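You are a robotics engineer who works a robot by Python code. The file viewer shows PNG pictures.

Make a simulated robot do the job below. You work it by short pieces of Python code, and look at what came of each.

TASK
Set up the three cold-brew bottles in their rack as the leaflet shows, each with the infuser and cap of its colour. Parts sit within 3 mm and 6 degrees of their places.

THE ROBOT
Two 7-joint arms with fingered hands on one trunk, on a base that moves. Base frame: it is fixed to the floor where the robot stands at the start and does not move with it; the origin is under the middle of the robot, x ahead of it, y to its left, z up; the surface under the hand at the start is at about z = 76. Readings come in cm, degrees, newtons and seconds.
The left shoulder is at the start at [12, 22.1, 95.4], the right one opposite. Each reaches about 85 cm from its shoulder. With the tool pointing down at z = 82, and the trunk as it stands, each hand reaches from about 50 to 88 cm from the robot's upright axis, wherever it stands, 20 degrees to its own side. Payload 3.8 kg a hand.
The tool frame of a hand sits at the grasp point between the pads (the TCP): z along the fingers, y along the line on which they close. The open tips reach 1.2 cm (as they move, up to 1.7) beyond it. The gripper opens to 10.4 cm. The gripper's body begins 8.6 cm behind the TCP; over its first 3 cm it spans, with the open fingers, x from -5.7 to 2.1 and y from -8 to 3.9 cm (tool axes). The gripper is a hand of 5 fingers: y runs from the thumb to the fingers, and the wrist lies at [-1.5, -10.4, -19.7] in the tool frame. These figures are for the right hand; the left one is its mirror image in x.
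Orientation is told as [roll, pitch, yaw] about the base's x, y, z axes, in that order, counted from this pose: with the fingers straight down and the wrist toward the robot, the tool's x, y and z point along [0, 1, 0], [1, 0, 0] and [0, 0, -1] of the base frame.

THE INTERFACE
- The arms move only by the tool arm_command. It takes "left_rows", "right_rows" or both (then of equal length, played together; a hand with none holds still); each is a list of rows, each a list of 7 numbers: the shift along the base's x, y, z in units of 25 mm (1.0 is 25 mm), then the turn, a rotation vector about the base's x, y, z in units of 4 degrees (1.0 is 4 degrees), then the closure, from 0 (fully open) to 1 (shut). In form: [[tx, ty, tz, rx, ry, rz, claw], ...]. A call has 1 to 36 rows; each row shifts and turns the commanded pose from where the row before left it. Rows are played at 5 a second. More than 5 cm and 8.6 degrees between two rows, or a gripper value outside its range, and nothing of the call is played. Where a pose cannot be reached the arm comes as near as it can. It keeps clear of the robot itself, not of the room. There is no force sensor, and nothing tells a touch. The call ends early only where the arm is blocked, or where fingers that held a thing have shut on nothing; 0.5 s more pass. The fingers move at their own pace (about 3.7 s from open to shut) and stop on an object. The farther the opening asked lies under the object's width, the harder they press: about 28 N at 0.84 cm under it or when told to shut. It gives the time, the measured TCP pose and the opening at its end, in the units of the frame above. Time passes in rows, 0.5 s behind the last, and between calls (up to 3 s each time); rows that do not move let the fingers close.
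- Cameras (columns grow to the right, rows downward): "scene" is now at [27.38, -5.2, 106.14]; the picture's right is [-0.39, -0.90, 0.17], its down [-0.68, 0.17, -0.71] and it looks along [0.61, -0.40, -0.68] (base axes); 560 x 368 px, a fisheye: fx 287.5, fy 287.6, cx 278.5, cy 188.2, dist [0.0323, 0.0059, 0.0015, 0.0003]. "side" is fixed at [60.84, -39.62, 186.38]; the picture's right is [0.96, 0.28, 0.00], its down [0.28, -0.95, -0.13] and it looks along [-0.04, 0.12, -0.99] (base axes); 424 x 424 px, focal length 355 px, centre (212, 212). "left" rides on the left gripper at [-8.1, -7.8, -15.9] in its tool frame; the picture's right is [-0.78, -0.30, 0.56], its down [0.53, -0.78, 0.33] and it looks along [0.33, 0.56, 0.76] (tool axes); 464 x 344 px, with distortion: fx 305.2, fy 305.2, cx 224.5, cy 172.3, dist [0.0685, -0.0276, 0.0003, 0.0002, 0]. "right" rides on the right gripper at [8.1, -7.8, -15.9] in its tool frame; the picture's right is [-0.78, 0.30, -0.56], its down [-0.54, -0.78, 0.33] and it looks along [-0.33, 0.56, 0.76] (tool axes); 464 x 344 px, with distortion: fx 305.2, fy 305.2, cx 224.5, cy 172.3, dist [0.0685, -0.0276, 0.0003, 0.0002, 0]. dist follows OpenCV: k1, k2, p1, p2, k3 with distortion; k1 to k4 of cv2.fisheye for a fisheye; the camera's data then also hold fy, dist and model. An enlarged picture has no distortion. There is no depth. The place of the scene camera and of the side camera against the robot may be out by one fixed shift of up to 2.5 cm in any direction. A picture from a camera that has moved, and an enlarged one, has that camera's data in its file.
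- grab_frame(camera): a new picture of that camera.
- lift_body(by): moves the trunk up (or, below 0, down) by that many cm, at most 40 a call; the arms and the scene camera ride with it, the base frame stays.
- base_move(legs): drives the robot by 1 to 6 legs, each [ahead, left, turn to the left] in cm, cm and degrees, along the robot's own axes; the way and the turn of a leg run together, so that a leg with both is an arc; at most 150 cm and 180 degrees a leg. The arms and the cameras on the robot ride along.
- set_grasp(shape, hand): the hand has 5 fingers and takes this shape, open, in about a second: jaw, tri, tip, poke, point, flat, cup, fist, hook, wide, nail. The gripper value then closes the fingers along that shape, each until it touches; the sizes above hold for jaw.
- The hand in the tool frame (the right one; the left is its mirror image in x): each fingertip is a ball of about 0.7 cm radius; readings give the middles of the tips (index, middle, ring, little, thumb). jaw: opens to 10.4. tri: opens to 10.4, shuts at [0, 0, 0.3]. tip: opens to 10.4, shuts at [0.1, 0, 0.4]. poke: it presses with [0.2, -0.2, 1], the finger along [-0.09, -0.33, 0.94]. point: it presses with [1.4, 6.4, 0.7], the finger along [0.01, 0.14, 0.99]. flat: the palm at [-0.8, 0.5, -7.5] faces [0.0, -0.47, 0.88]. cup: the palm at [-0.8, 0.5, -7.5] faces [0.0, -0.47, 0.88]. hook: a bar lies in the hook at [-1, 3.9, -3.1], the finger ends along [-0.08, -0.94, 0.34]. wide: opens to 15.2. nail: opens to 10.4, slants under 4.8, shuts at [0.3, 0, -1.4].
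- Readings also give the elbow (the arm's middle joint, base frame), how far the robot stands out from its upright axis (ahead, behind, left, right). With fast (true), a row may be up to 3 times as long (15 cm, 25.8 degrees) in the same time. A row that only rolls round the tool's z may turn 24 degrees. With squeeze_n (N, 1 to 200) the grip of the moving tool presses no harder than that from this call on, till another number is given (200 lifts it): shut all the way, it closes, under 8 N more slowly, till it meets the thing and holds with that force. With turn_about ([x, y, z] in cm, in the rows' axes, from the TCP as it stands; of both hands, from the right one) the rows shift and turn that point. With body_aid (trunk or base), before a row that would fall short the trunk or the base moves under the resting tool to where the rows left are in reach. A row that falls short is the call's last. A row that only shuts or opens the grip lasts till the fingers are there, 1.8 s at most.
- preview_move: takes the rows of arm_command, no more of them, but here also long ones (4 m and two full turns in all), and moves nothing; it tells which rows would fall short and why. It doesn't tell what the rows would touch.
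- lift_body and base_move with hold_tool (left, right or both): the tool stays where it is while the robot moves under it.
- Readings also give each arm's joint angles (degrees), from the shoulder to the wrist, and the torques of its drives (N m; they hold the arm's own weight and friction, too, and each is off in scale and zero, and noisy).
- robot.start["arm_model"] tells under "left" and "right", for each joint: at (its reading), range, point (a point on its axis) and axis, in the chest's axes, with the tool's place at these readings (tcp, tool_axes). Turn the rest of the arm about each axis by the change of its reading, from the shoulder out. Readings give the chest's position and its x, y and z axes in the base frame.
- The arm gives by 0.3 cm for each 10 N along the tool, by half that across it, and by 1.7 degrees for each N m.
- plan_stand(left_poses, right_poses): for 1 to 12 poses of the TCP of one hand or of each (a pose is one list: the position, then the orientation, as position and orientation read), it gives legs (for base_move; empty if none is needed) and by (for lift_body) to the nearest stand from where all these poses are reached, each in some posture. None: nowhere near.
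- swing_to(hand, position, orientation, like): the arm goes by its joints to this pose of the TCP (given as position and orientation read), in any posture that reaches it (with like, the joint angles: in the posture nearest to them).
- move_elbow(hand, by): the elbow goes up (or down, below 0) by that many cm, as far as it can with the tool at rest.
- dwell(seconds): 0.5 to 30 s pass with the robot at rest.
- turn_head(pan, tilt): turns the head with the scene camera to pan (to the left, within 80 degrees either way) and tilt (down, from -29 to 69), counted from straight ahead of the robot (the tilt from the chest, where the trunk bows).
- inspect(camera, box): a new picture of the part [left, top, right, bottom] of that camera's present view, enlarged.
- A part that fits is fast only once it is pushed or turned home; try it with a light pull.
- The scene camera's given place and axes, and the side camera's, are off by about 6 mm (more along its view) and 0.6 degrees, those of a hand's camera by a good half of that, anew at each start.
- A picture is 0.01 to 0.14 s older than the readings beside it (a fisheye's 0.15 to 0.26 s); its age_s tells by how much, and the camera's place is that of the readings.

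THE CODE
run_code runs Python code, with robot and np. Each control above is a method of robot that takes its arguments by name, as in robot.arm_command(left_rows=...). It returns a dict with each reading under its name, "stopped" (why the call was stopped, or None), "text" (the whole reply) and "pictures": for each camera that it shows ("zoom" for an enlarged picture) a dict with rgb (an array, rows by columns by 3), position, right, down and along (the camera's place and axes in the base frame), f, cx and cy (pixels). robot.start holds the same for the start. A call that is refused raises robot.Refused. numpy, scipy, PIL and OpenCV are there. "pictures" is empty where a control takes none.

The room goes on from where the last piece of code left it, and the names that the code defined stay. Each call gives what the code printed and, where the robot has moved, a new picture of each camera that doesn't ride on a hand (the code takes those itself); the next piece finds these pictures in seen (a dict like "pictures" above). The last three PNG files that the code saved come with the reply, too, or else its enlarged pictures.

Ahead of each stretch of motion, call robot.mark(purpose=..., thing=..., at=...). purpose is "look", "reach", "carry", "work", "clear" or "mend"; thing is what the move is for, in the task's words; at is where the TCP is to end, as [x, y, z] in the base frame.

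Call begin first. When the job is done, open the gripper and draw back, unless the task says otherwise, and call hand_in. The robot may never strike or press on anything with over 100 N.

Request:
begin()

```text
The code runs in /workdir/runs/start0.
time: 0.0
left_position: [58.67, 11.22, 99.52]
left_orientation: [0.0, 0.0, 0.0]
left_finger_gap: 10.38
left_shape: jaw
left_fingertips: [[-0.56, 5.79, 0.35], [1.1, 5.89, 0.37], [2.83, 5.99, -0.02], [4.27, 5.67, -1.9], [0.04, -5.88, 0.17]]
left_joint angles: [110.6, 28.9, -44.8, 100.2, 57.4, -115.2, 49.9]
left_joint torques: [14.41, -0.13, 6.49, -0.24, -0.57, 0.42, 0.15]
left_elbow: [38.89, 34.31, 96.32]
right_position: [42.81, -30.57, 104.27]
right_orientation: [0.0, 0.0, -0.1]
right_finger_gap: 10.37
right_shape: jaw
right_fingertips: [[0.58, 5.84, 0.33], [-1.06, 5.98, 0.34], [-2.79, 5.9, -0.05], [-4.29, 5.75, -1.87], [0.04, -5.9, 0.11]]
right_joint angles: [49.9, 113.6, 19.3, 119.6, -65.8, 85.5, -145.3]
right_joint torques: [4.07, 7.58, 5.39, -4.4, -0.43, -0.67, 0.02]
right_elbow: [8.93, -48.45, 108.13]
trunk travel left (down, up): [-6.3, 39.3]
robot x, y, heading: [-0.06, -0.19, 0.1]
stands out: [66.3, 31.6, 42.2, 56.3]
chest position: [8.37, -0.06, 96.89]
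chest axes: [[0.9207, 0.0, -0.3903], [0.0, 1.0, 0.0001], [0.3903, 0.0, 0.9207]]
head pan, tilt: [-25.4, 22.9]
at 0 s; pictures: scene, side
```

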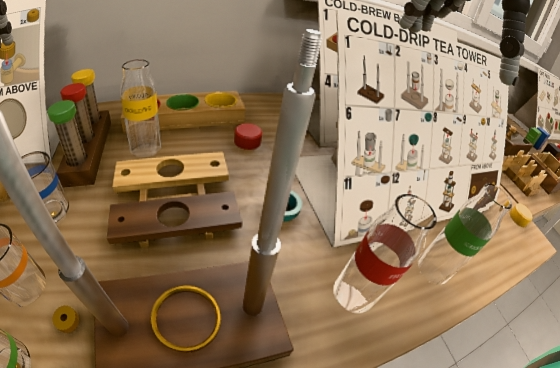

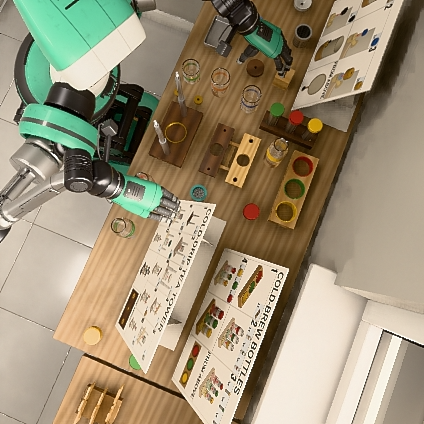

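```python
from PIL import Image
import cv2, json
def save(p,name,scale=1):
    im=Image.fromarray(p['rgb'] if isinstance(p,dict) else p)
    if scale!=1: im=im.resize((int(im.width*scale),int(im.height*scale)),Image.LANCZOS)
    im.save(name)
r=robot.inspect(camera='side',box=[165,245,305,424])
z=r['pictures']['zoom']; print({k:(v if k!='rgb' else v.shape) for k,v in z.items()})
Image.fromarray(z['rgb']).rotate(107,expand=True,resample=Image.BICUBIC).resize((1100,1000),Image.LANCZOS).save('a.png')
r=robot.inspect(camera='side',box=[235,90,345,240]); z1=r['pictures']['zoom']; save(z1,'b.png',1.5)
r=robot.inspect(camera='side',box=[60,160,220,380]); z2=r['pictures']['zoom']; save(z2,'c.png',1.5)
print(robot.start.keys())
print(robot.start['arm_model'])
```

```text
{'position': array([ 60.84, -39.62, 186.38]), 'right': array([0.9601, 0.2797, 0.    ]), 'down': array([ 0.2774, -0.9521, -0.1287]), 'along': array([-0.036 ,  0.1236, -0.9917]), 'f': 841.7, 'cx': 157.5, 'cy': -78.2, 'age_s': 0.101, 'rgb': (424, 424, 3)}
dict_keys(['stopped', 'text', 'time', 'left_position', 'left_orientation', 'left_finger_gap', 'left_shape', 'left_fingertips', 'left_joint angles', 'left_joint torques', 'left_elbow', 'right_position', 'right_orientation', 'right_finger_gap', 'right_shape', 'right_fingertips', 'right_joint angles', 'right_joint torques', 'right_elbow', 'trunk travel left (down, up)', 'robot x, y, heading', 'stands out', 'chest position', 'chest axes', 'head pan, tilt', 'pictures', 'arm_model'])
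{'left': {'at': [110.65, 28.94, -44.84, 100.15, 57.45, -115.17, 49.94], 'range': [[-66.0, 170.0], [-23.0, 147.0], [-147.0, 147.0], [2.0, 144.0], [-164.0, 164.0], [-115.0, 115.0], [-172.0, 172.0]], 'point': [[3.96, 15.21, 0.01], [3.96, 22.11, 0.01], [11.13, 26.35, 2.72], [28.07, 34.42, 11.35], [29.69, 28.24, 20.19], [27.99, 12.79, 36.18], [32.75, 12.79, 33.43]], 'axis': [[0.0, -1.0, 0.0], [-0.353, 0.0001, 0.9356], [-0.8188, -0.4839, -0.3089], [0.5699, -0.6206, -0.5386], [0.0765, 0.6927, -0.7172], [-0.383, -0.6437, -0.6625], [-0.8657, -0.0001, 0.5005]], 'slides': [False, False, False, False, False, False, False], 'tcp': [45.3, 11.29, 22.1], 'tool_axes': [[-0.0001, 1.0, 0.0], [0.9207, 0.0001, 0.3902], [0.3902, 0.0, -0.9207]]}, 'right': {'at': [49.9, 113.58, 19.32, 119.6, -65.8, 85.53, -145.29], 'range': [[-66.0, 170.0], [-23.0, 147.0], [-147.0, 147.0], [2.0, 144.0], [-164.0, 164.0], [-115.0, 115.0], [-172.0, 172.0]], 'point': [[3.96, -15.2, 0.02], [3.96, -22.11, 0.02], [1.28, -30.13, 2.27], [-3.87, -48.48, 10.25], [0.91, -44.68, 19.29], [11.56, -32.02, 34.24], [16.32, -32.02, 31.49]], 'axis': [[0.0, -1.0, 0.0], [-0.6438, 0.0, -0.7652], [-0.306, -0.9165, 0.2576], [-0.8748, 0.3775, 0.3036], [0.4777, 0.5678, 0.6704], [-0.2851, 0.8219, -0.4931], [0.8657, 0.0, -0.5006]], 'slides': [False, False, False, False, False, False, False], 'tcp': [28.87, -30.52, 20.15], 'tool_axes': [[-0.0001, 1.0, -0.0002], [0.9208, 0.0002, 0.3901], [0.3901, -0.0002, -0.9208]]}}
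at 0 s; pictures: a.png, b.png, c.png
```

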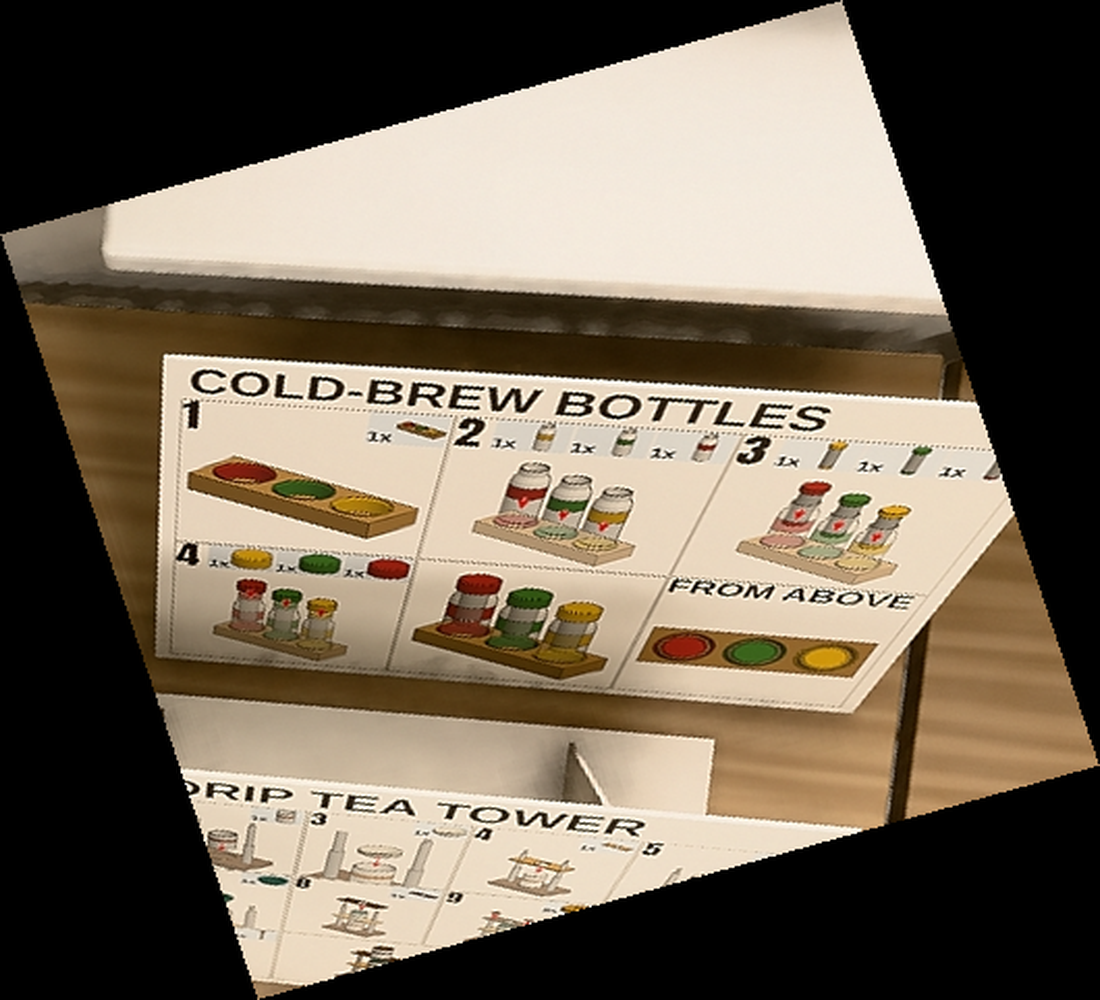

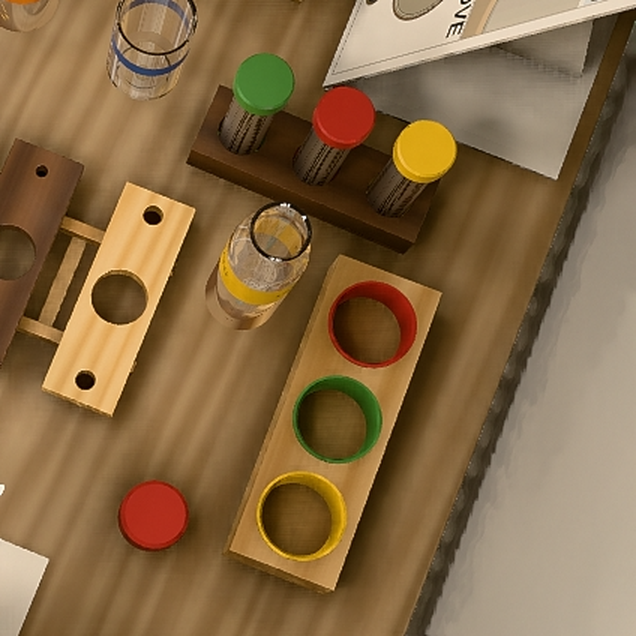

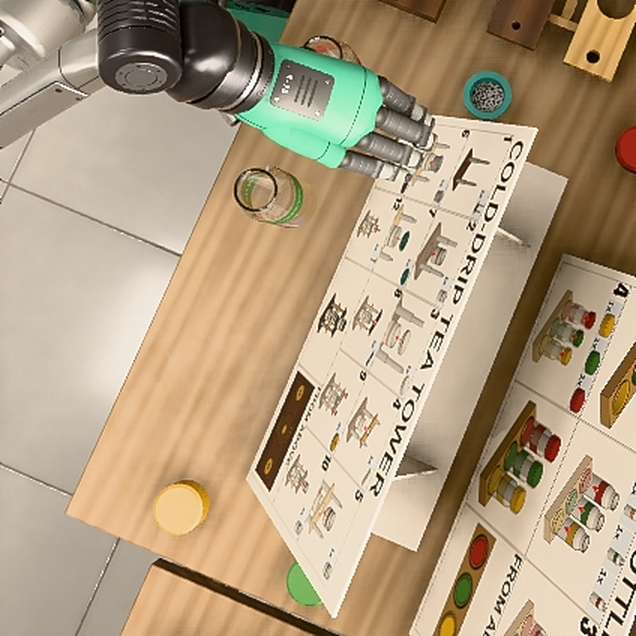

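```python
def zoom(cam,box):
    return robot.inspect(camera=cam,box=[float(b) for b in box])['pictures']['zoom']
def ray(p,u,v):
    f=p['f']; fy=p.get('fy',f)
    if p.get('dist') is not None:
        K=np.array([[f,0,p['cx']],[0,fy,p['cy']],[0,0,1.]]); d=np.array(p['dist'],float)
        pt=np.array([[[u,v]]],float)
        if 'fish' in str(p.get('model','')): x,y=cv2.fisheye.undistortPoints(pt,K,d[:4]).ravel()
        else: x,y=cv2.undistortPoints(pt,K,d).ravel()
    else: x,y=(u-p['cx'])/f,(v-p['cy'])/fy
    d=np.array(p['right'])*x+np.array(p['down'])*y+np.array(p['along'])
    return np.array(p['position'],float),d/np.linalg.norm(d)
def onz(p,u,v,z):
    o,d=ray(p,u,v); return o+d*(z-o[2])/d[2]
def proj(p,P):
    P=np.atleast_2d(np.array(P,float))-np.array(p['position'])
    c=np.stack([P@np.array(p['right']),P@np.array(p['down']),P@np.array(p['along'])],1)
    f=p['f']; fy=p.get('fy',f)
    if p.get('dist') is not None:
        K=np.array([[f,0,p['cx']],[0,fy,p['cy']],[0,0,1.]]); d=np.array(p['dist'],float)
        if 'fish' in str(p.get('model','')): return cv2.fisheye.projectPoints(c[None],np.zeros(3),np.zeros(3),K,d[:4])[0].reshape(-1,2)
        return cv2.projectPoints(c,np.zeros(3),np.zeros(3),K,d)[0].reshape(-1,2)
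    return np.stack([c[:,0]/c[:,2]*f+p['cx'],c[:,1]/c[:,2]*fy+p['cy']],1)
def tri(*rays):
    A=np.zeros((3,3));b=np.zeros(3)
    for o,d in rays:
        M=np.eye(3)-np.outer(d,d);A+=M;b+=M@o
    x=np.linalg.solve(A,b)
    return x,[round(float(np.linalg.norm(np.cross(x-o,d))),2) for o,d in rays]
def mosaic(cam,box,s=6):
    # stitched pinhole enlargement of the side camera
    base=robot.grab_frame(camera=cam)['pictures'][cam]
    l,t,r_,b=box; W=int((r_-l)*s);H=int((b-t)*s)
    out=dict(base); out['f']=base['f']*s; out['cx']=(base['cx']-l)*s; out['cy']=(base['cy']-t)*s
    img=np.zeros((H,W,3),np.uint8); n=424/s
    xs=np.arange(l,r_,n-4); ys=np.arange(t,b,n-4)
    for y in ys:
        for x in xs:
            x0=min(x,424-n);y0=min(y,424-n)
            z=zoom(cam,[x0,y0,x0+n,y0+n])
            k=out['f']/z['f']
            M=np.array([[k,0,out['cx']-k*z['cx']],[0,k,out['cy']-k*z['cy']]])
            w=cv2.warpAffine(z['rgb'],M,(W,H),flags=cv2.INTER_CUBIC)
            m=cv2.warpAffine(np.pad(np.ones((420,420),np.uint8),2),M,(W,H),flags=cv2.INTER_NEAREST)>0
            img[m]=w[m]
    out['rgb']=img
    return out
np.set_printoptions(precision=2,suppress=True)
L=mosaic('side',[165,240,305,424])
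# rectify
src=np.float32([[(288-165)*6,(268-240)*6],[(232-165)*6,(440-240)*6],[(172-165)*6,(380-240)*6],[(224-165)*6,(249-240)*6]])
dst=np.float32([[20,20],[1400,20],[1400,900],[20,900]])
Hm=cv2.getPerspectiveTransform(src,dst)
save(cv2.warpPerspective(L['rgb'],Hm,(1450,930),flags=cv2.INTER_CUBIC),'a.png')
S0=mosaic('side',[60,40,350,380],4)
save(S0,'b.png')
print({k:(v if k!='rgb' else v.shape) for k,v in robot.start['pictures']['scene'].items()})
save(robot.start['pictures']['scene'],'c.png',2.5)
```

```text
{'position': array([ 27.38,  -5.2 , 106.14]), 'right': array([-0.39, -0.9 ,  0.17]), 'down': array([-0.68,  0.17, -0.71]), 'along': array([ 0.61, -0.4 , -0.68]), 'f': 287.5, 'cx': 278.5, 'cy': 188.2, 'fy': 287.6, 'dist': array([0.03, 0.01, 0.  , 0.  ]), 'model': 'fisheye', 'age_s': 0.228, 'rgb': (368, 560, 3)}
at 0 s; pictures: a.png, b.png, c.png
```

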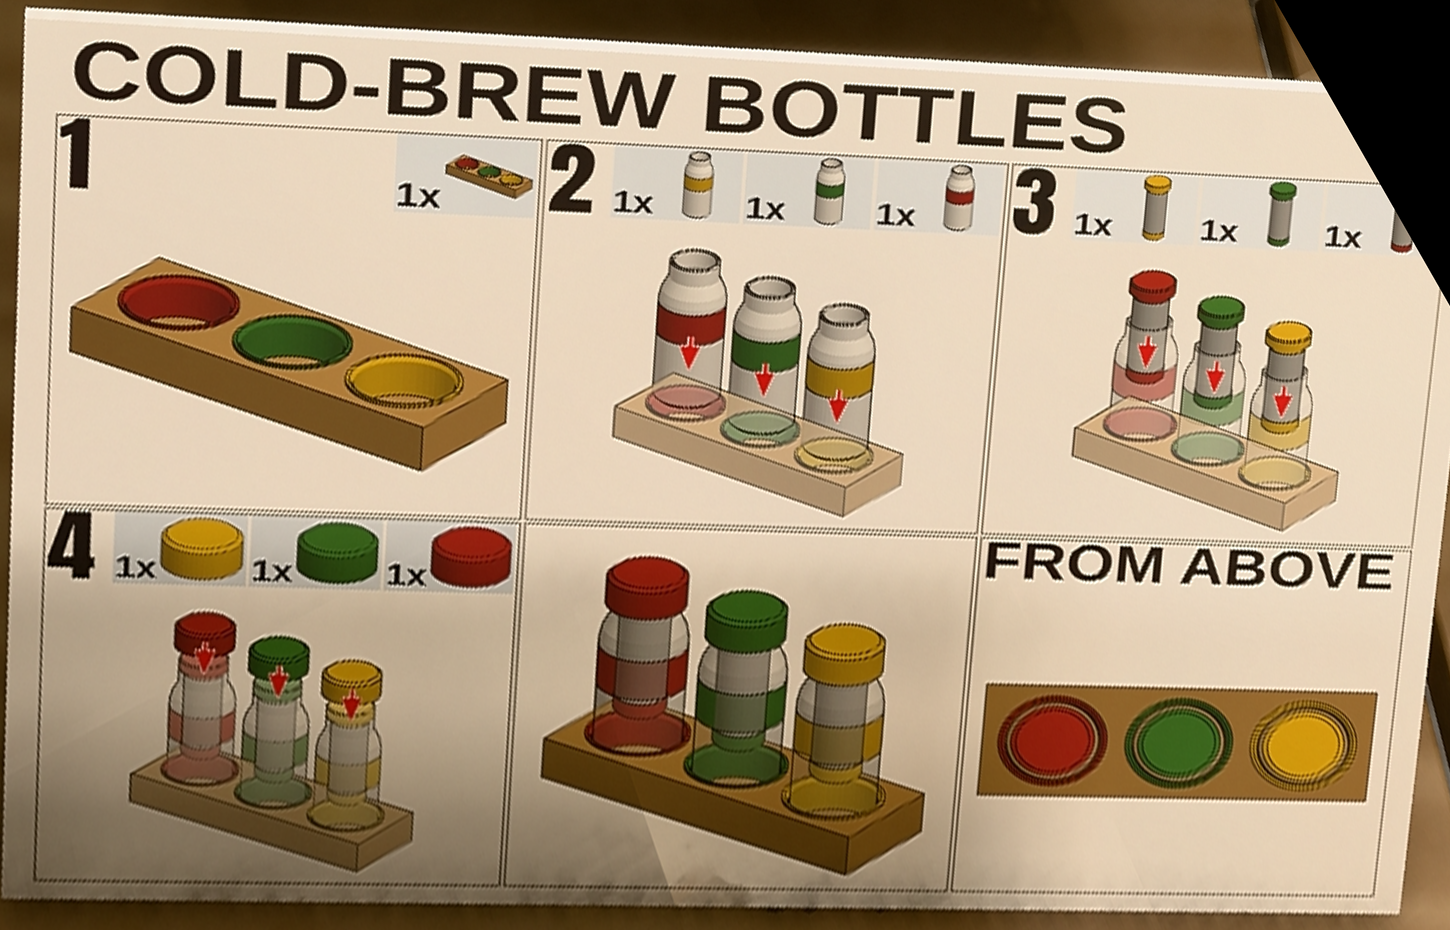

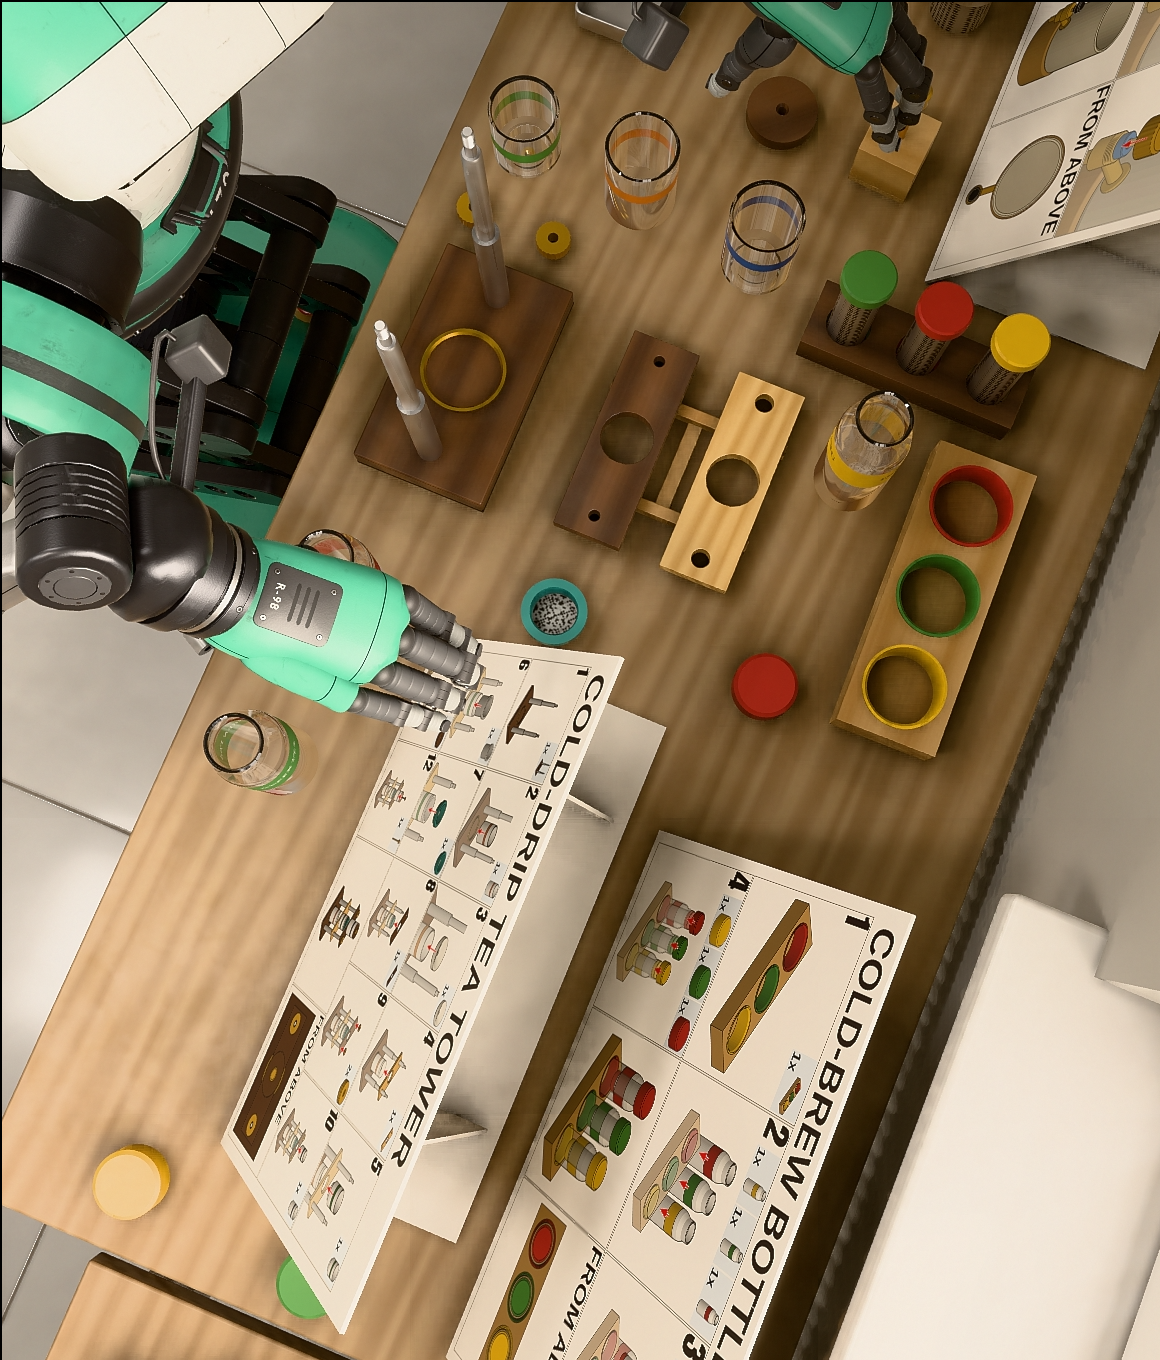

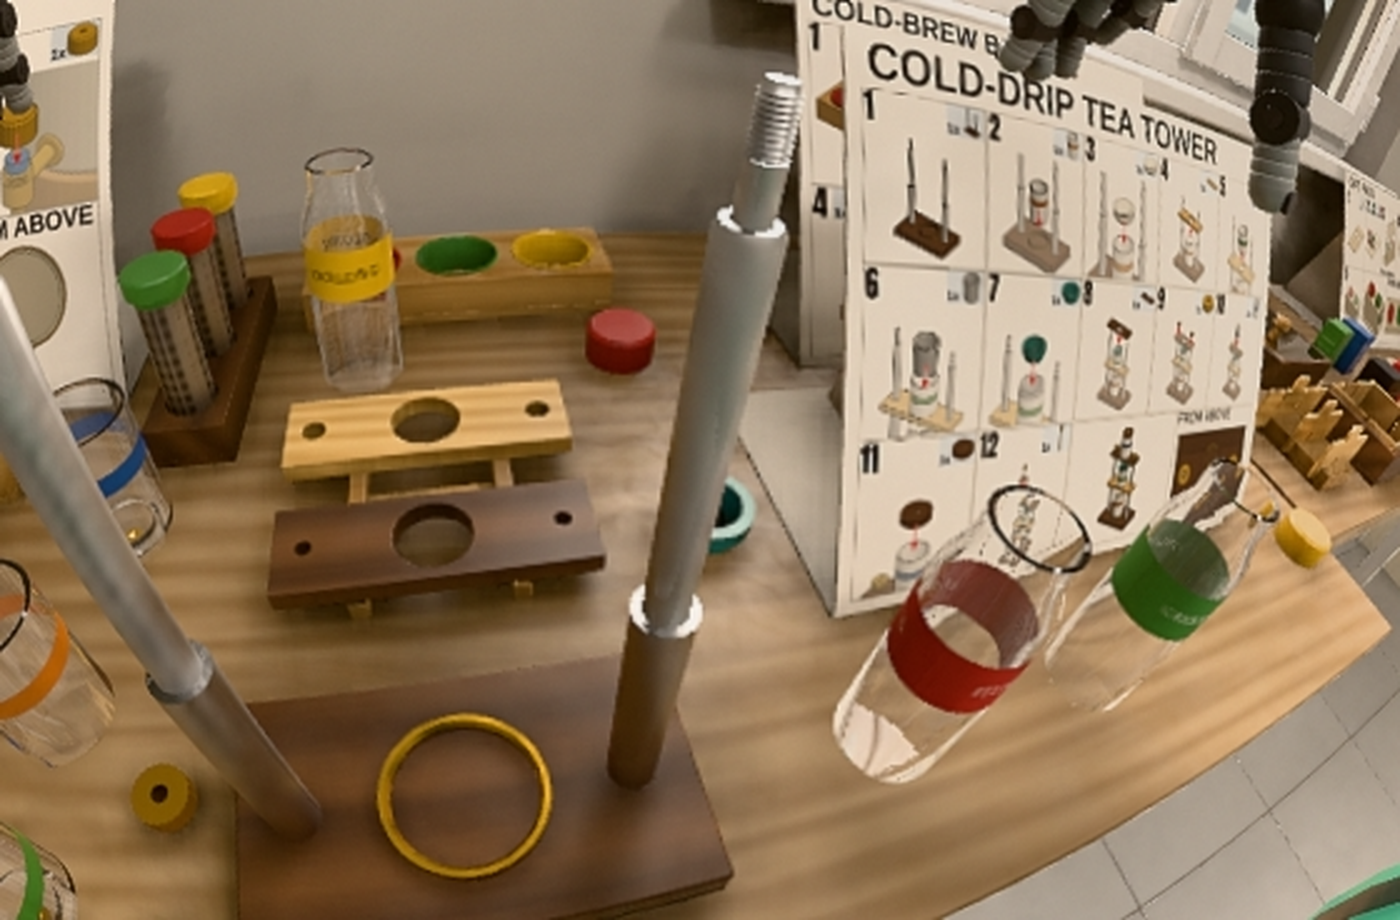

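```python
def grab(c): return robot.grab_frame(camera=c)['pictures'][c]
R0=grab('right');L0=grab('left');C0=grab('scene')
save(R0,'a.png',2.5);save(L0,'b.png',2.5)
Sfull=mosaic('side',[0,0,424,424],3); save(Sfull,'c.png')
pts={'redcap':((765,686),(621,326)),'ybottle_top':((884,417),(339,160)),'g_inf':((869,277),(154,268)),'r_inf':((944,309),(183,222)),'y_inf':((1021,342),(208,185)),
'rack_g':((938,595),(456,254)),'rack_y':((905,686),(551,249)),'rodR':((380,326),(783,78)),'gbottle_top':((233,742),(1240,490)),'ycap':((127,1184),(1306,528)),'ring':((464,369),(464,793)),
'leafTL':((624,656),(843,22)),'hole_light':((733,480),(426,419)),'hole_dark':((627,437),(434,534)),'tablecorner':((2,1205),(1390,635))}
for k,(a,b) in pts.items():
    print(k,*tri(ray(S0,*a),ray(C0,b[0]/2.5,b[1]/2.5)))
for k,a in {'tablefront1':(505,10),'tablefront2':(130,840),'back1':(1160,410),'back2':(830,1200),'gcap':(312,1284)}.items(): print(k,onz(S0,*a,76))
```

```text
redcap [ 68.52 -22.46  77.42] [0.04, 0.04]
ybottle_top [70.52 -3.88 90.57] [0.12, 0.12]
g_inf [67.09  7.47 86.95] [0.17, 0.17]
r_inf [72.99  6.67 86.95] [0.2, 0.2]
y_inf [79.02  5.87 86.89] [0.23, 0.23]
rack_g [ 79.35 -12.06  78.67] [0.08, 0.08]
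rack_y [ 78.68 -19.68  78.75] [0.03, 0.03]
rodR [ 38.28 -11.97 103.58] [0.11, 0.11]
gbottle_top [ 33.9  -38.39  90.98] [0.25, 0.25]
ycap [ 33.09 -71.32  78.25] [0.2, 0.2]
ring [38.56 -4.77 77.16] [0.22, 0.22]
leafTL [ 58.08 -27.1  102.13] [0.13, 0.13]
hole_light [61.71 -7.35 77.09] [0.04, 0.04]
hole_dark [52.66 -6.37 76.98] [0.12, 0.12]
tablecorner [ 22.01 -76.65  74.78] [1.72, 1.72]
tablefront1 [32.61 26.53 76.  ]
tablefront2 [ 24.7  -47.56  76.  ]
back1 [93.12  8.17 76.  ]
back2 [ 83.59 -58.3   76.  ]
gcap [ 48.21 -74.87  76.  ]
at 0 s; pictures: a.png, b.png, c.png
```

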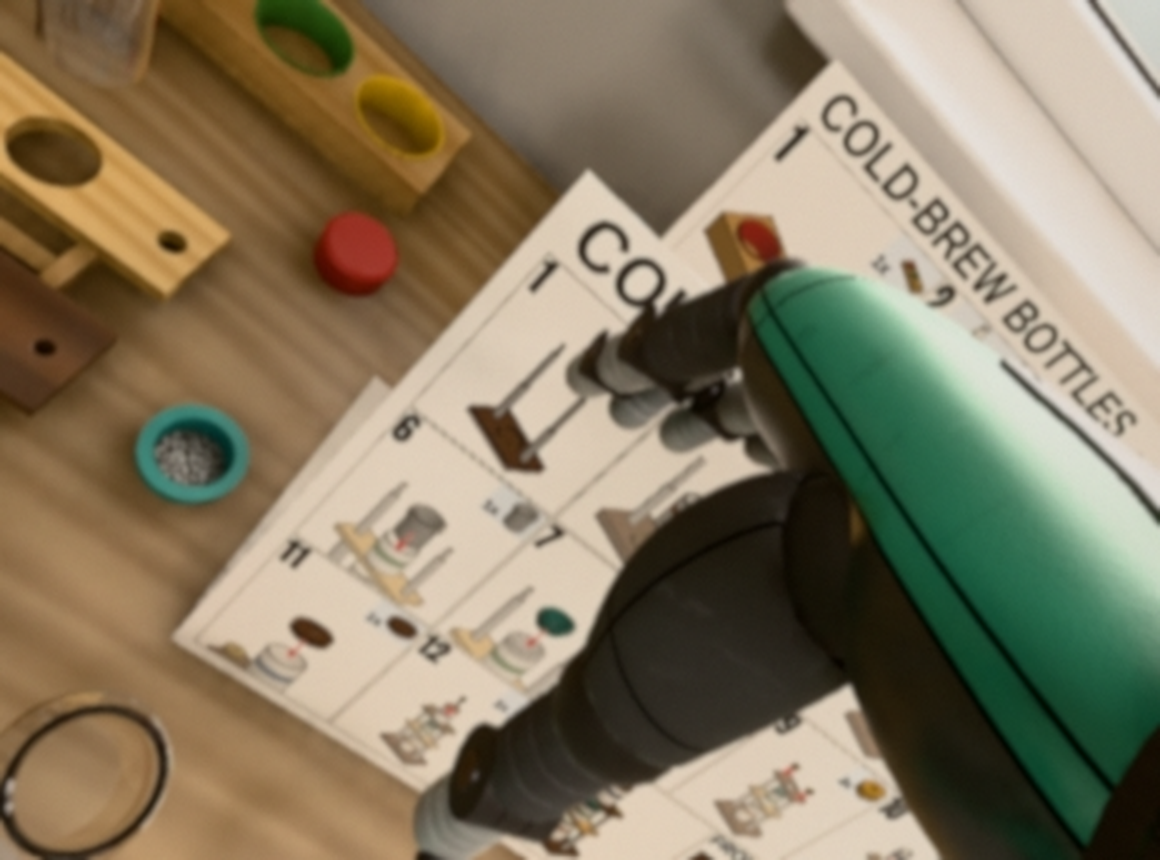

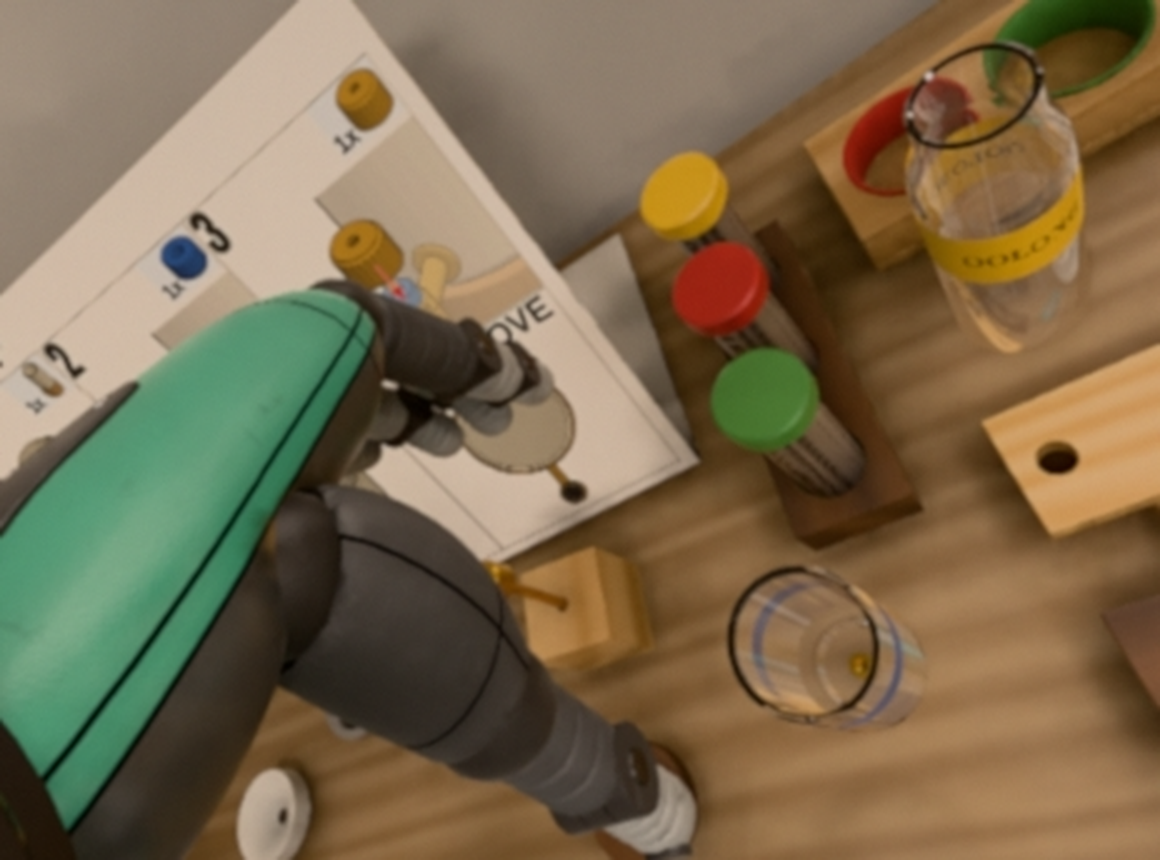

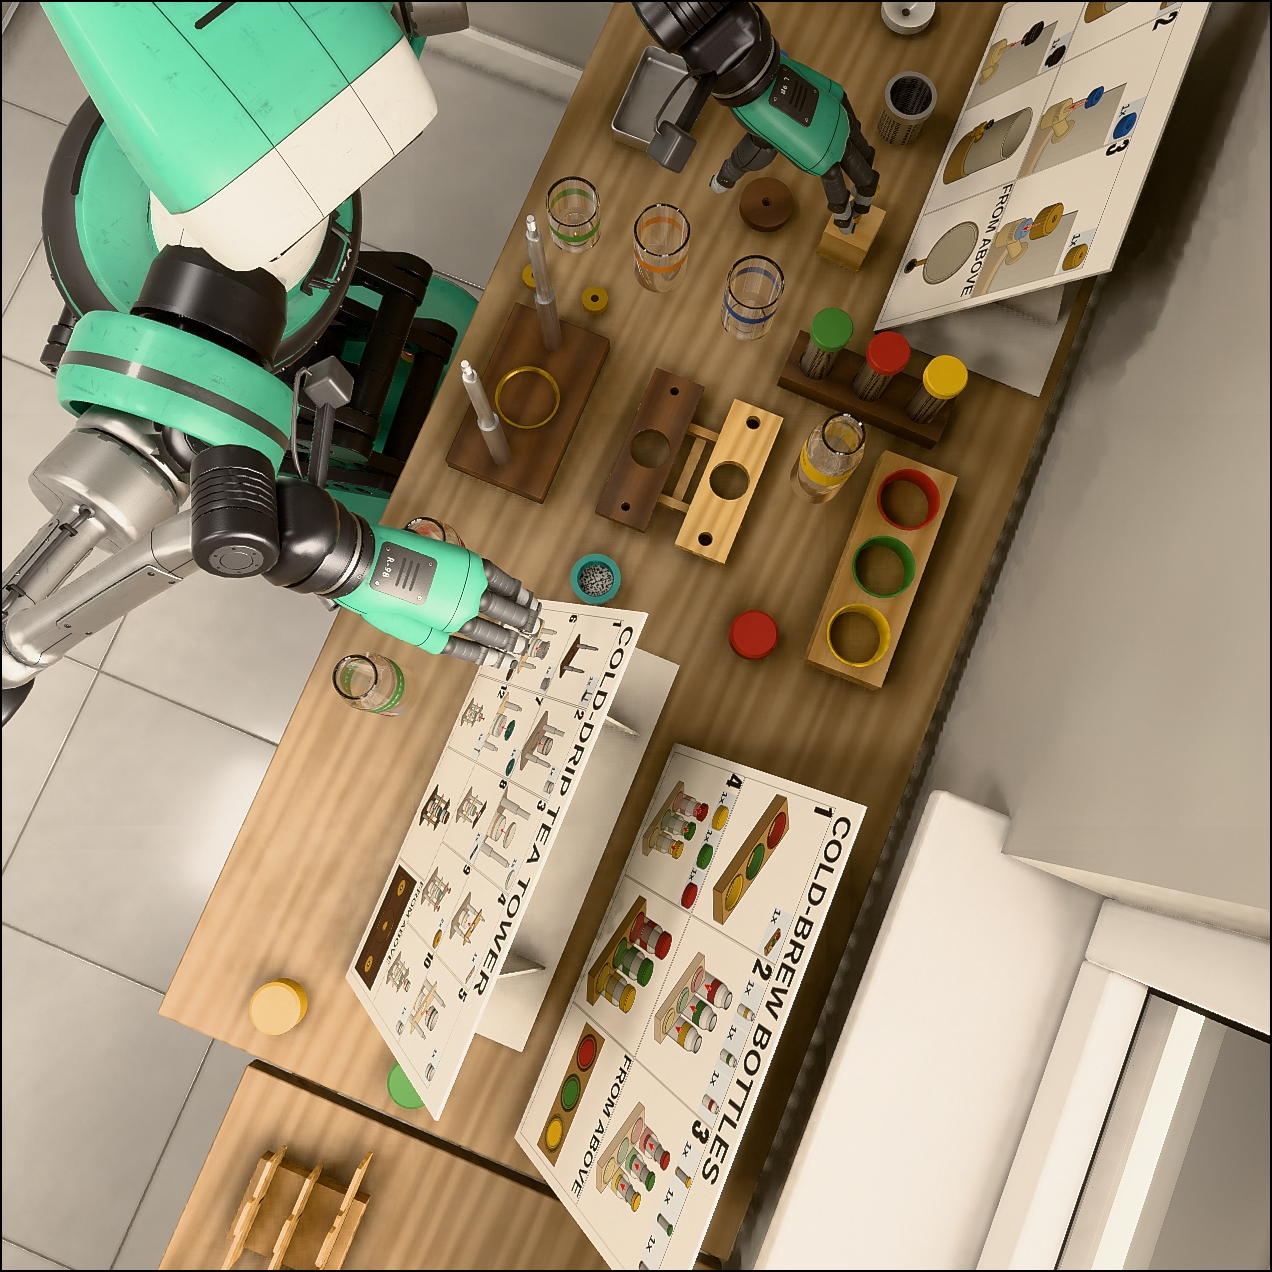

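```python
from scipy.spatial.transform import Rotation as Rot, Slerp
from scipy.optimize import least_squares
for P in [[80,-4.4,90,0,0,15],[80,-4.4,104,0,0,15],[80,-4.4,115,0,0,15],[80,-4.4,130,0,0,15],[60,-22,140,0,0,0],[70,-22,125,0,0,0],[36,-24,89,0,0,0],[34,-38,89,0,0,0],[48,-74,77.5,0,0,0],[33,-71,77.5,0,0,-30]]:
    r=robot.plan_stand(right_poses=[P]); print(P,r['text'])
r=robot.plan_stand(right_poses=[[80,-4.4,90,0,0,15],[80,-4.4,96,0,0,15],[36,-24,89,0,0,45],[34,-38,89,0,0,45]]);print(r['text'])
def zoomP(cam,P,half,base=None):
    base=base or grab(cam); u,v=proj(base,P)[0]; H,W=base['rgb'].shape[:2]
    hw=half*W/H
    u=np.clip(u,hw,W-hw);v=np.clip(v,half,H-half)
    return zoom(cam,[u-hw,v-half,u+hw,v+half])
za=zoomP('scene',[72,-2,84],60); zb=zoomP('scene',[35,-31,84],80); zc=zoomP('left',[74,-2,85],80)
print({k:(v if k!='rgb' else v.shape) for k,v in za.items()});print({k:(v if k!='rgb' else v.shape) for k,v in zc.items()})
save(za,'a.png',2);save(zb,'b.png',2);save(zc,'c.png',2)
```

```text
[80, -4.4, 90, 0, 0, 15] legs: [[7.5, 0.0, 0.0], [0.0, 0.0, 15.0]]
by: 0.0
[80, -4.4, 104, 0, 0, 15] legs: [[7.5, 0.0, 0.0], [0.0, 0.0, 30.0]]
by: 0.0
[80, -4.4, 115, 0, 0, 15] legs: [[7.5, 0.0, 0.0], [0.0, 0.0, 60.0]]
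by: 10.0
[80, -4.4, 130, 0, 0, 15] legs: [[7.5, 0.0, 0.0], [0.0, 0.0, 90.0]]
by: 30.0
[60, -22, 140, 0, 0, 0] legs: [[7.5, 0.0, 0.0]]
by: 30.0
[70, -22, 125, 0, 0, 0] legs: [[0.0, 0.0, 30.0]]
by: 30.0
[36, -24, 89, 0, 0, 0] legs: [[-7.5, 0.0, 0.0]]
by: 0.0
[34, -38, 89, 0, 0, 0] legs: [[0.0, 7.5, 0.0]]
by: 0.0
[48, -74, 77.5, 0, 0, 0] legs: [[7.5, -7.5, 0.0]]
by: 0.0
[33, -71, 77.5, 0, 0, -30] legs: []
by: 0.0
legs: [[7.5, 7.5, 0.0], [0.0, 0.0, 15.0]]
by: 0.0
{'position': array([ 27.38,  -5.2 , 106.14]), 'right': array([-0.39, -0.9 ,  0.17]), 'down': array([-0.68,  0.17, -0.71]), 'along': array([ 0.61, -0.4 , -0.68]), 'f': 567.4, 'cx': 677.4, 'cy': 515.4, 'age_s': 0.228, 'rgb': (560, 560, 3)}
{'position': array([ 50.9 ,   3.07, 115.51]), 'right': array([-0.3 , -0.78, -0.56]), 'down': array([-0.78,  0.53, -0.33]), 'along': array([ 0.56,  0.33, -0.76]), 'f': 675.5, 'cx': -41.2, 'cy': 374.4, 'age_s': 0.117, 'rgb': (348, 464, 3)}
at 0 s; pictures: scene, side, a.png, b.png, c.png
```

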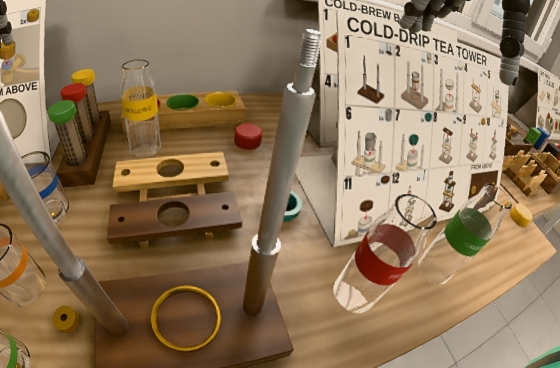

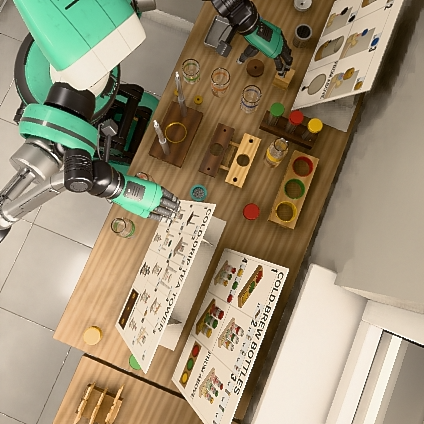

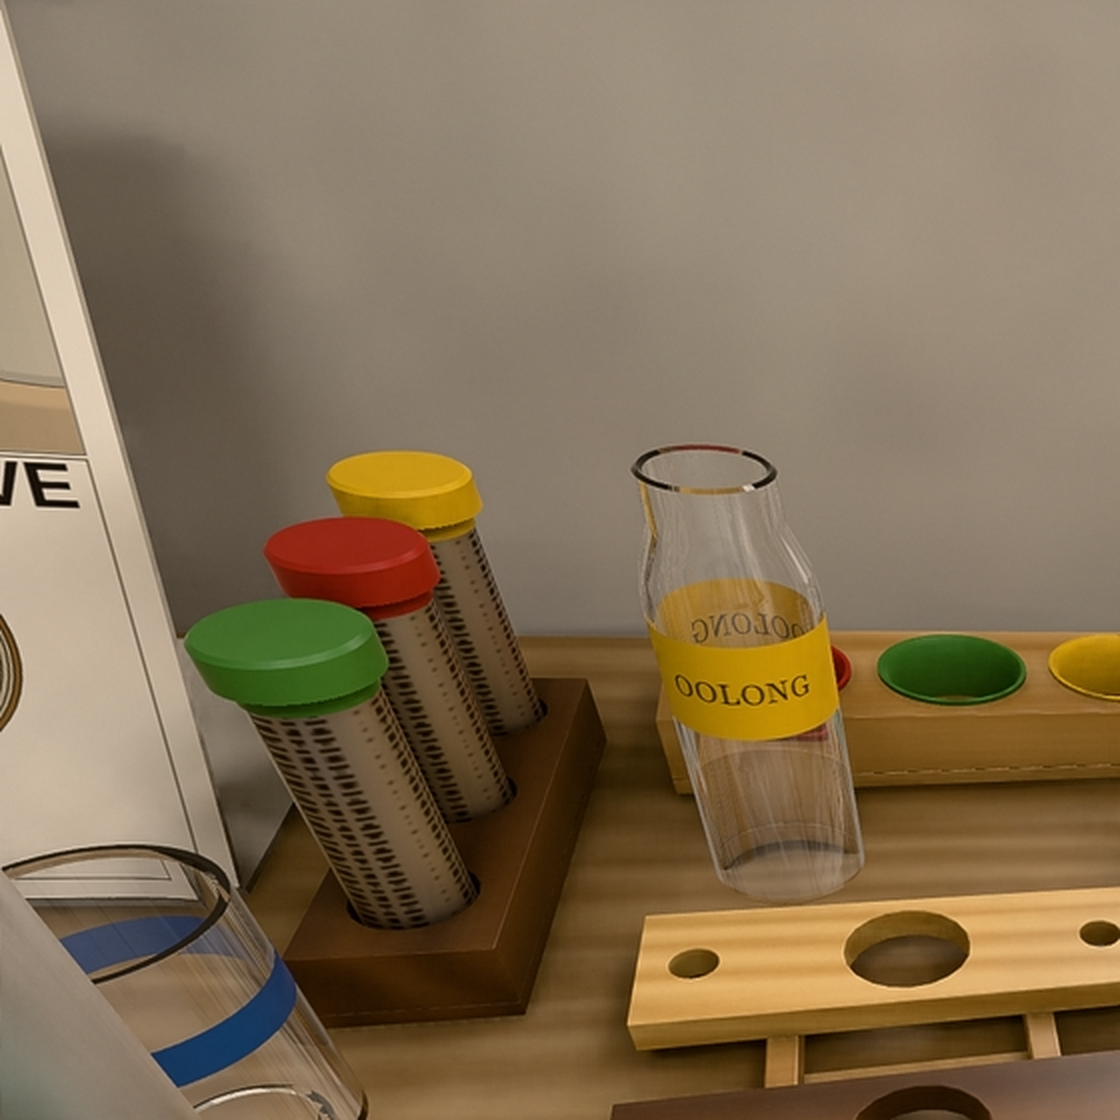

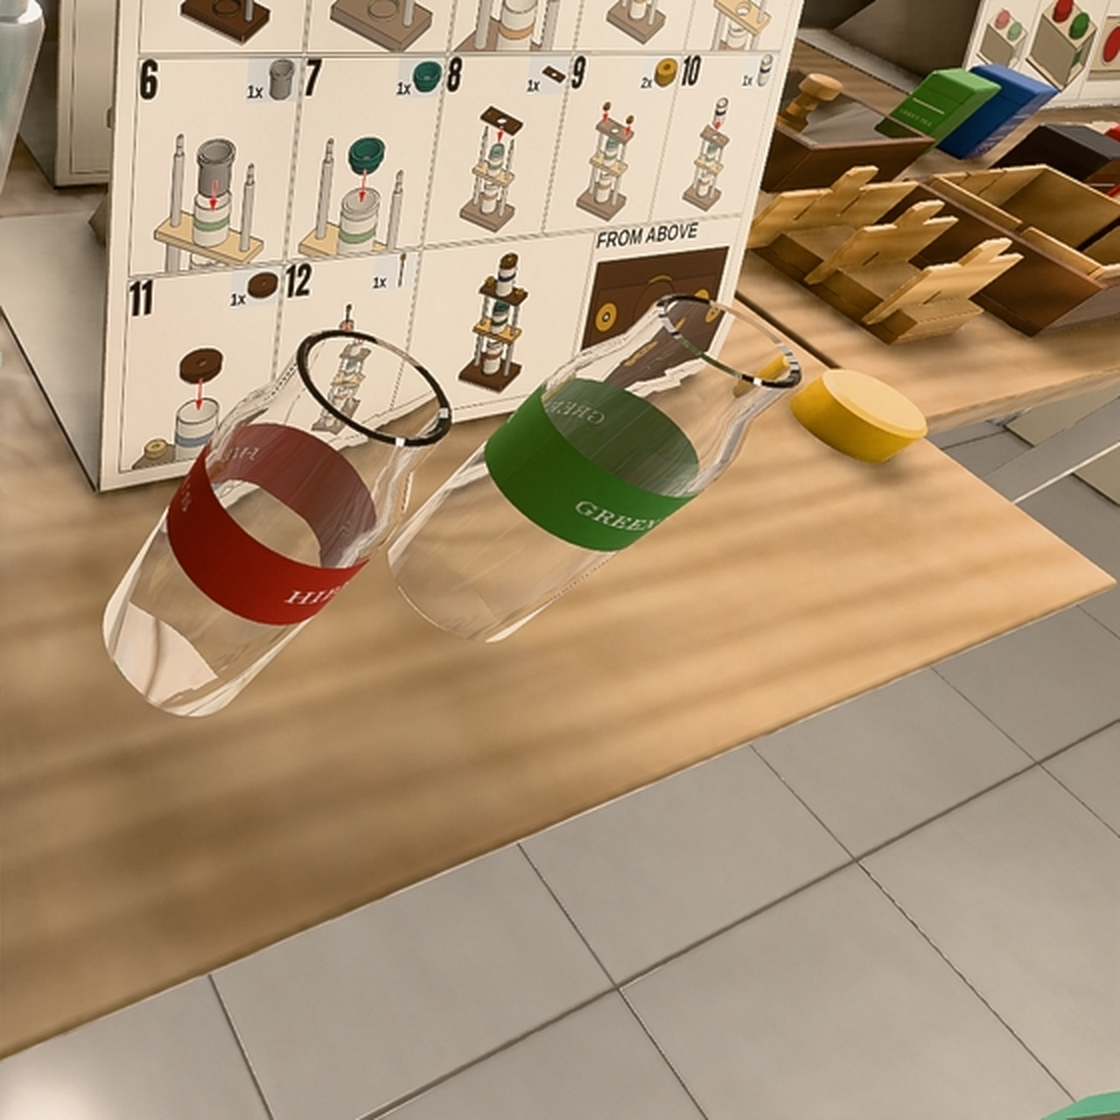

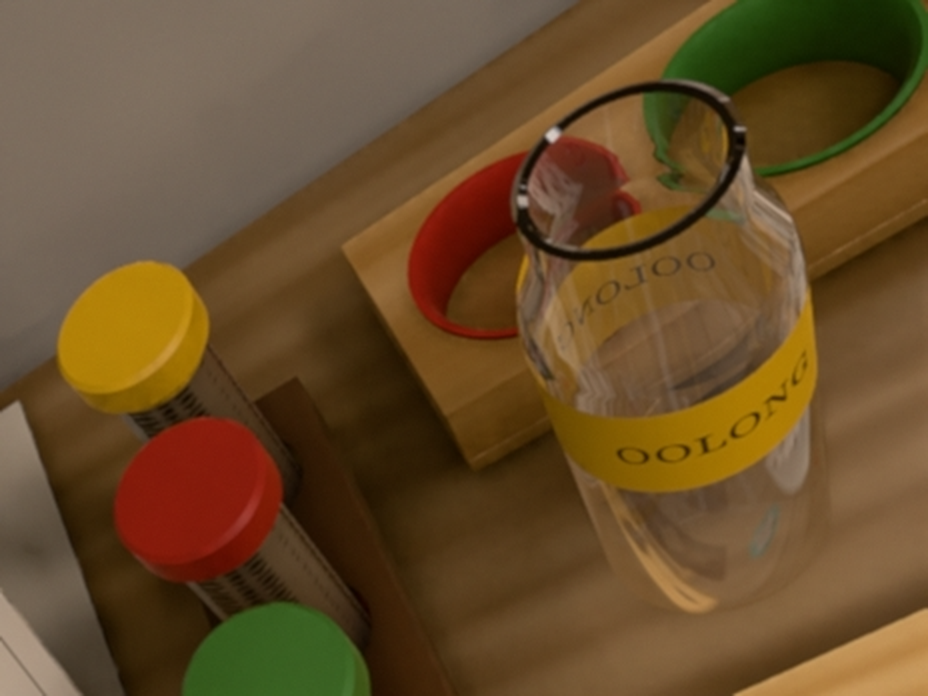

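```python
def Kof(p): return np.array([[p['f'],0,p['cx']],[0,p.get('fy',p['f']),p['cy']],[0,0,1.]])
def Rof(p): return np.stack([p['right'],p['down'],p['along']]).astype(float)
def view(cam,P,half,n=500,base=None,up=None):
    """virtual pinhole aimed at P, covering +-half cm there (nominal camera data)"""
    base=base or grab(cam); o=np.array(base['position'],float); P=np.array(P,float)
    a=P-o; D=np.linalg.norm(a); a/=D
    if up is None: up=[1,0,0] if cam=='side' else [0,0,1]
    r_=np.cross(a,up); r_/=np.linalg.norm(r_); d=np.cross(a,r_)
    V=dict(position=o,right=r_,down=d,along=a,f=n/2/half*D,cx=n/2,cy=n/2,cam=cam,Rc=Rof(base))
    cs=[P+half*(i*r_+j*d) for i in(-1,0,1) for j in(-1,0,1)]
    H,W=base['rgb'].shape[:2]
    if a@np.array(base['along'])<0.2: return None
    uv=proj(base,cs); c=uv[4]
    if not(-10<c[0]<W+10 and -10<c[1]<H+10): return None
    l,t=np.maximum(uv.min(0),0); rr,b=np.minimum(uv.max(0),[W,H])
    m=W/6.0
    if rr-l<m: l=np.clip((l+rr)/2-m/2,0,W-m); rr=l+m
    m=H/6.0
    if b-t<m: t=np.clip((t+b)/2-m/2,0,H-m); b=t+m
    z=zoom(cam,[l,t,rr,b])
    Kz=Kof(z); Kz[:2,2]-=0.5
    Hm=Kof(V)@Rof(V)@np.linalg.inv(Rof(z))@np.linalg.inv(Kz)
    V['rgb']=cv2.warpPerspective(z['rgb'],Hm,(n,n),flags=cv2.INTER_CUBIC)
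    V['position']=np.array(z['position'],float)
    return V
def sheet(vs,name,cols=5,labels=None,ticks=True):
    n=[v for v in vs if v is not None][0]['rgb'].shape[0]; rows=(len(vs)+cols-1)//cols
    im=np.zeros((rows*n,cols*n,3),np.uint8)
    for i,v in enumerate(vs):
        if v is None: continue
        t=np.ascontiguousarray(v.get('ov',v['rgb'])).copy()
        if labels: cv2.putText(t,str(labels[i]),(4,16),0,0.55,(0,255,255),1,cv2.LINE_AA)
        t[0,:]=0;t[:,0]=0
        im[i//cols*n:(i//cols+1)*n,i%cols*n:(i%cols+1)*n]=t
    save(im,name)
F={'rackFL':onz(S0,941,441,78.7),'rackBL':onz(S0,1036,474,78.7),'rackBR':onz(S0,936,755,78.7),'rackFR':onz(S0,836,720,78.7),
'lpFL':onz(S0,740,373,77.1),'lpBL':onz(S0,804,397,77.1),'lpBR':onz(S0,725,589,77.1),'lpFR':onz(S0,660,565,77.1),
'dpBL':onz(S0,699,355,77),'dpBR':onz(S0,617,547,77),'lph':np.array([61.71,-7.35,77.09]),'lphL':onz(S0,764,403,77.1),'lphR':onz(S0,700,558,77.1),
'dphR':onz(S0,594,516,77),'stFR':onz(S0,799,341,78.2),'stBR':onz(S0,1011,427,78.2),'leafTL':np.array([58.08,-27.1,102.13]),'teal':onz(S0,554,610,77.5),'lleaf':onz(S0,926,282,76),'leaf2TL':onz(S0,915,915,102)}
FV={}
for cam in ['side','scene','left','right']:
    b=grab(cam); FV[cam]=[(k,view(cam,P,3.0,240,b)) for k,P in F.items()]
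    FV[cam]=[(k,v) for k,v in FV[cam] if v is not None]
FV['hand']=FV['left']+FV['right']
for cam,nm in [('side','a.png'),('scene','b.png'),('hand','c.png')]:
    sheet([v for k,v in FV[cam]],nm,5,[k+' '+v['cam'] for k,v in FV[cam]])
```

```text
at 0 s; pictures: a.png, b.png, c.png
```

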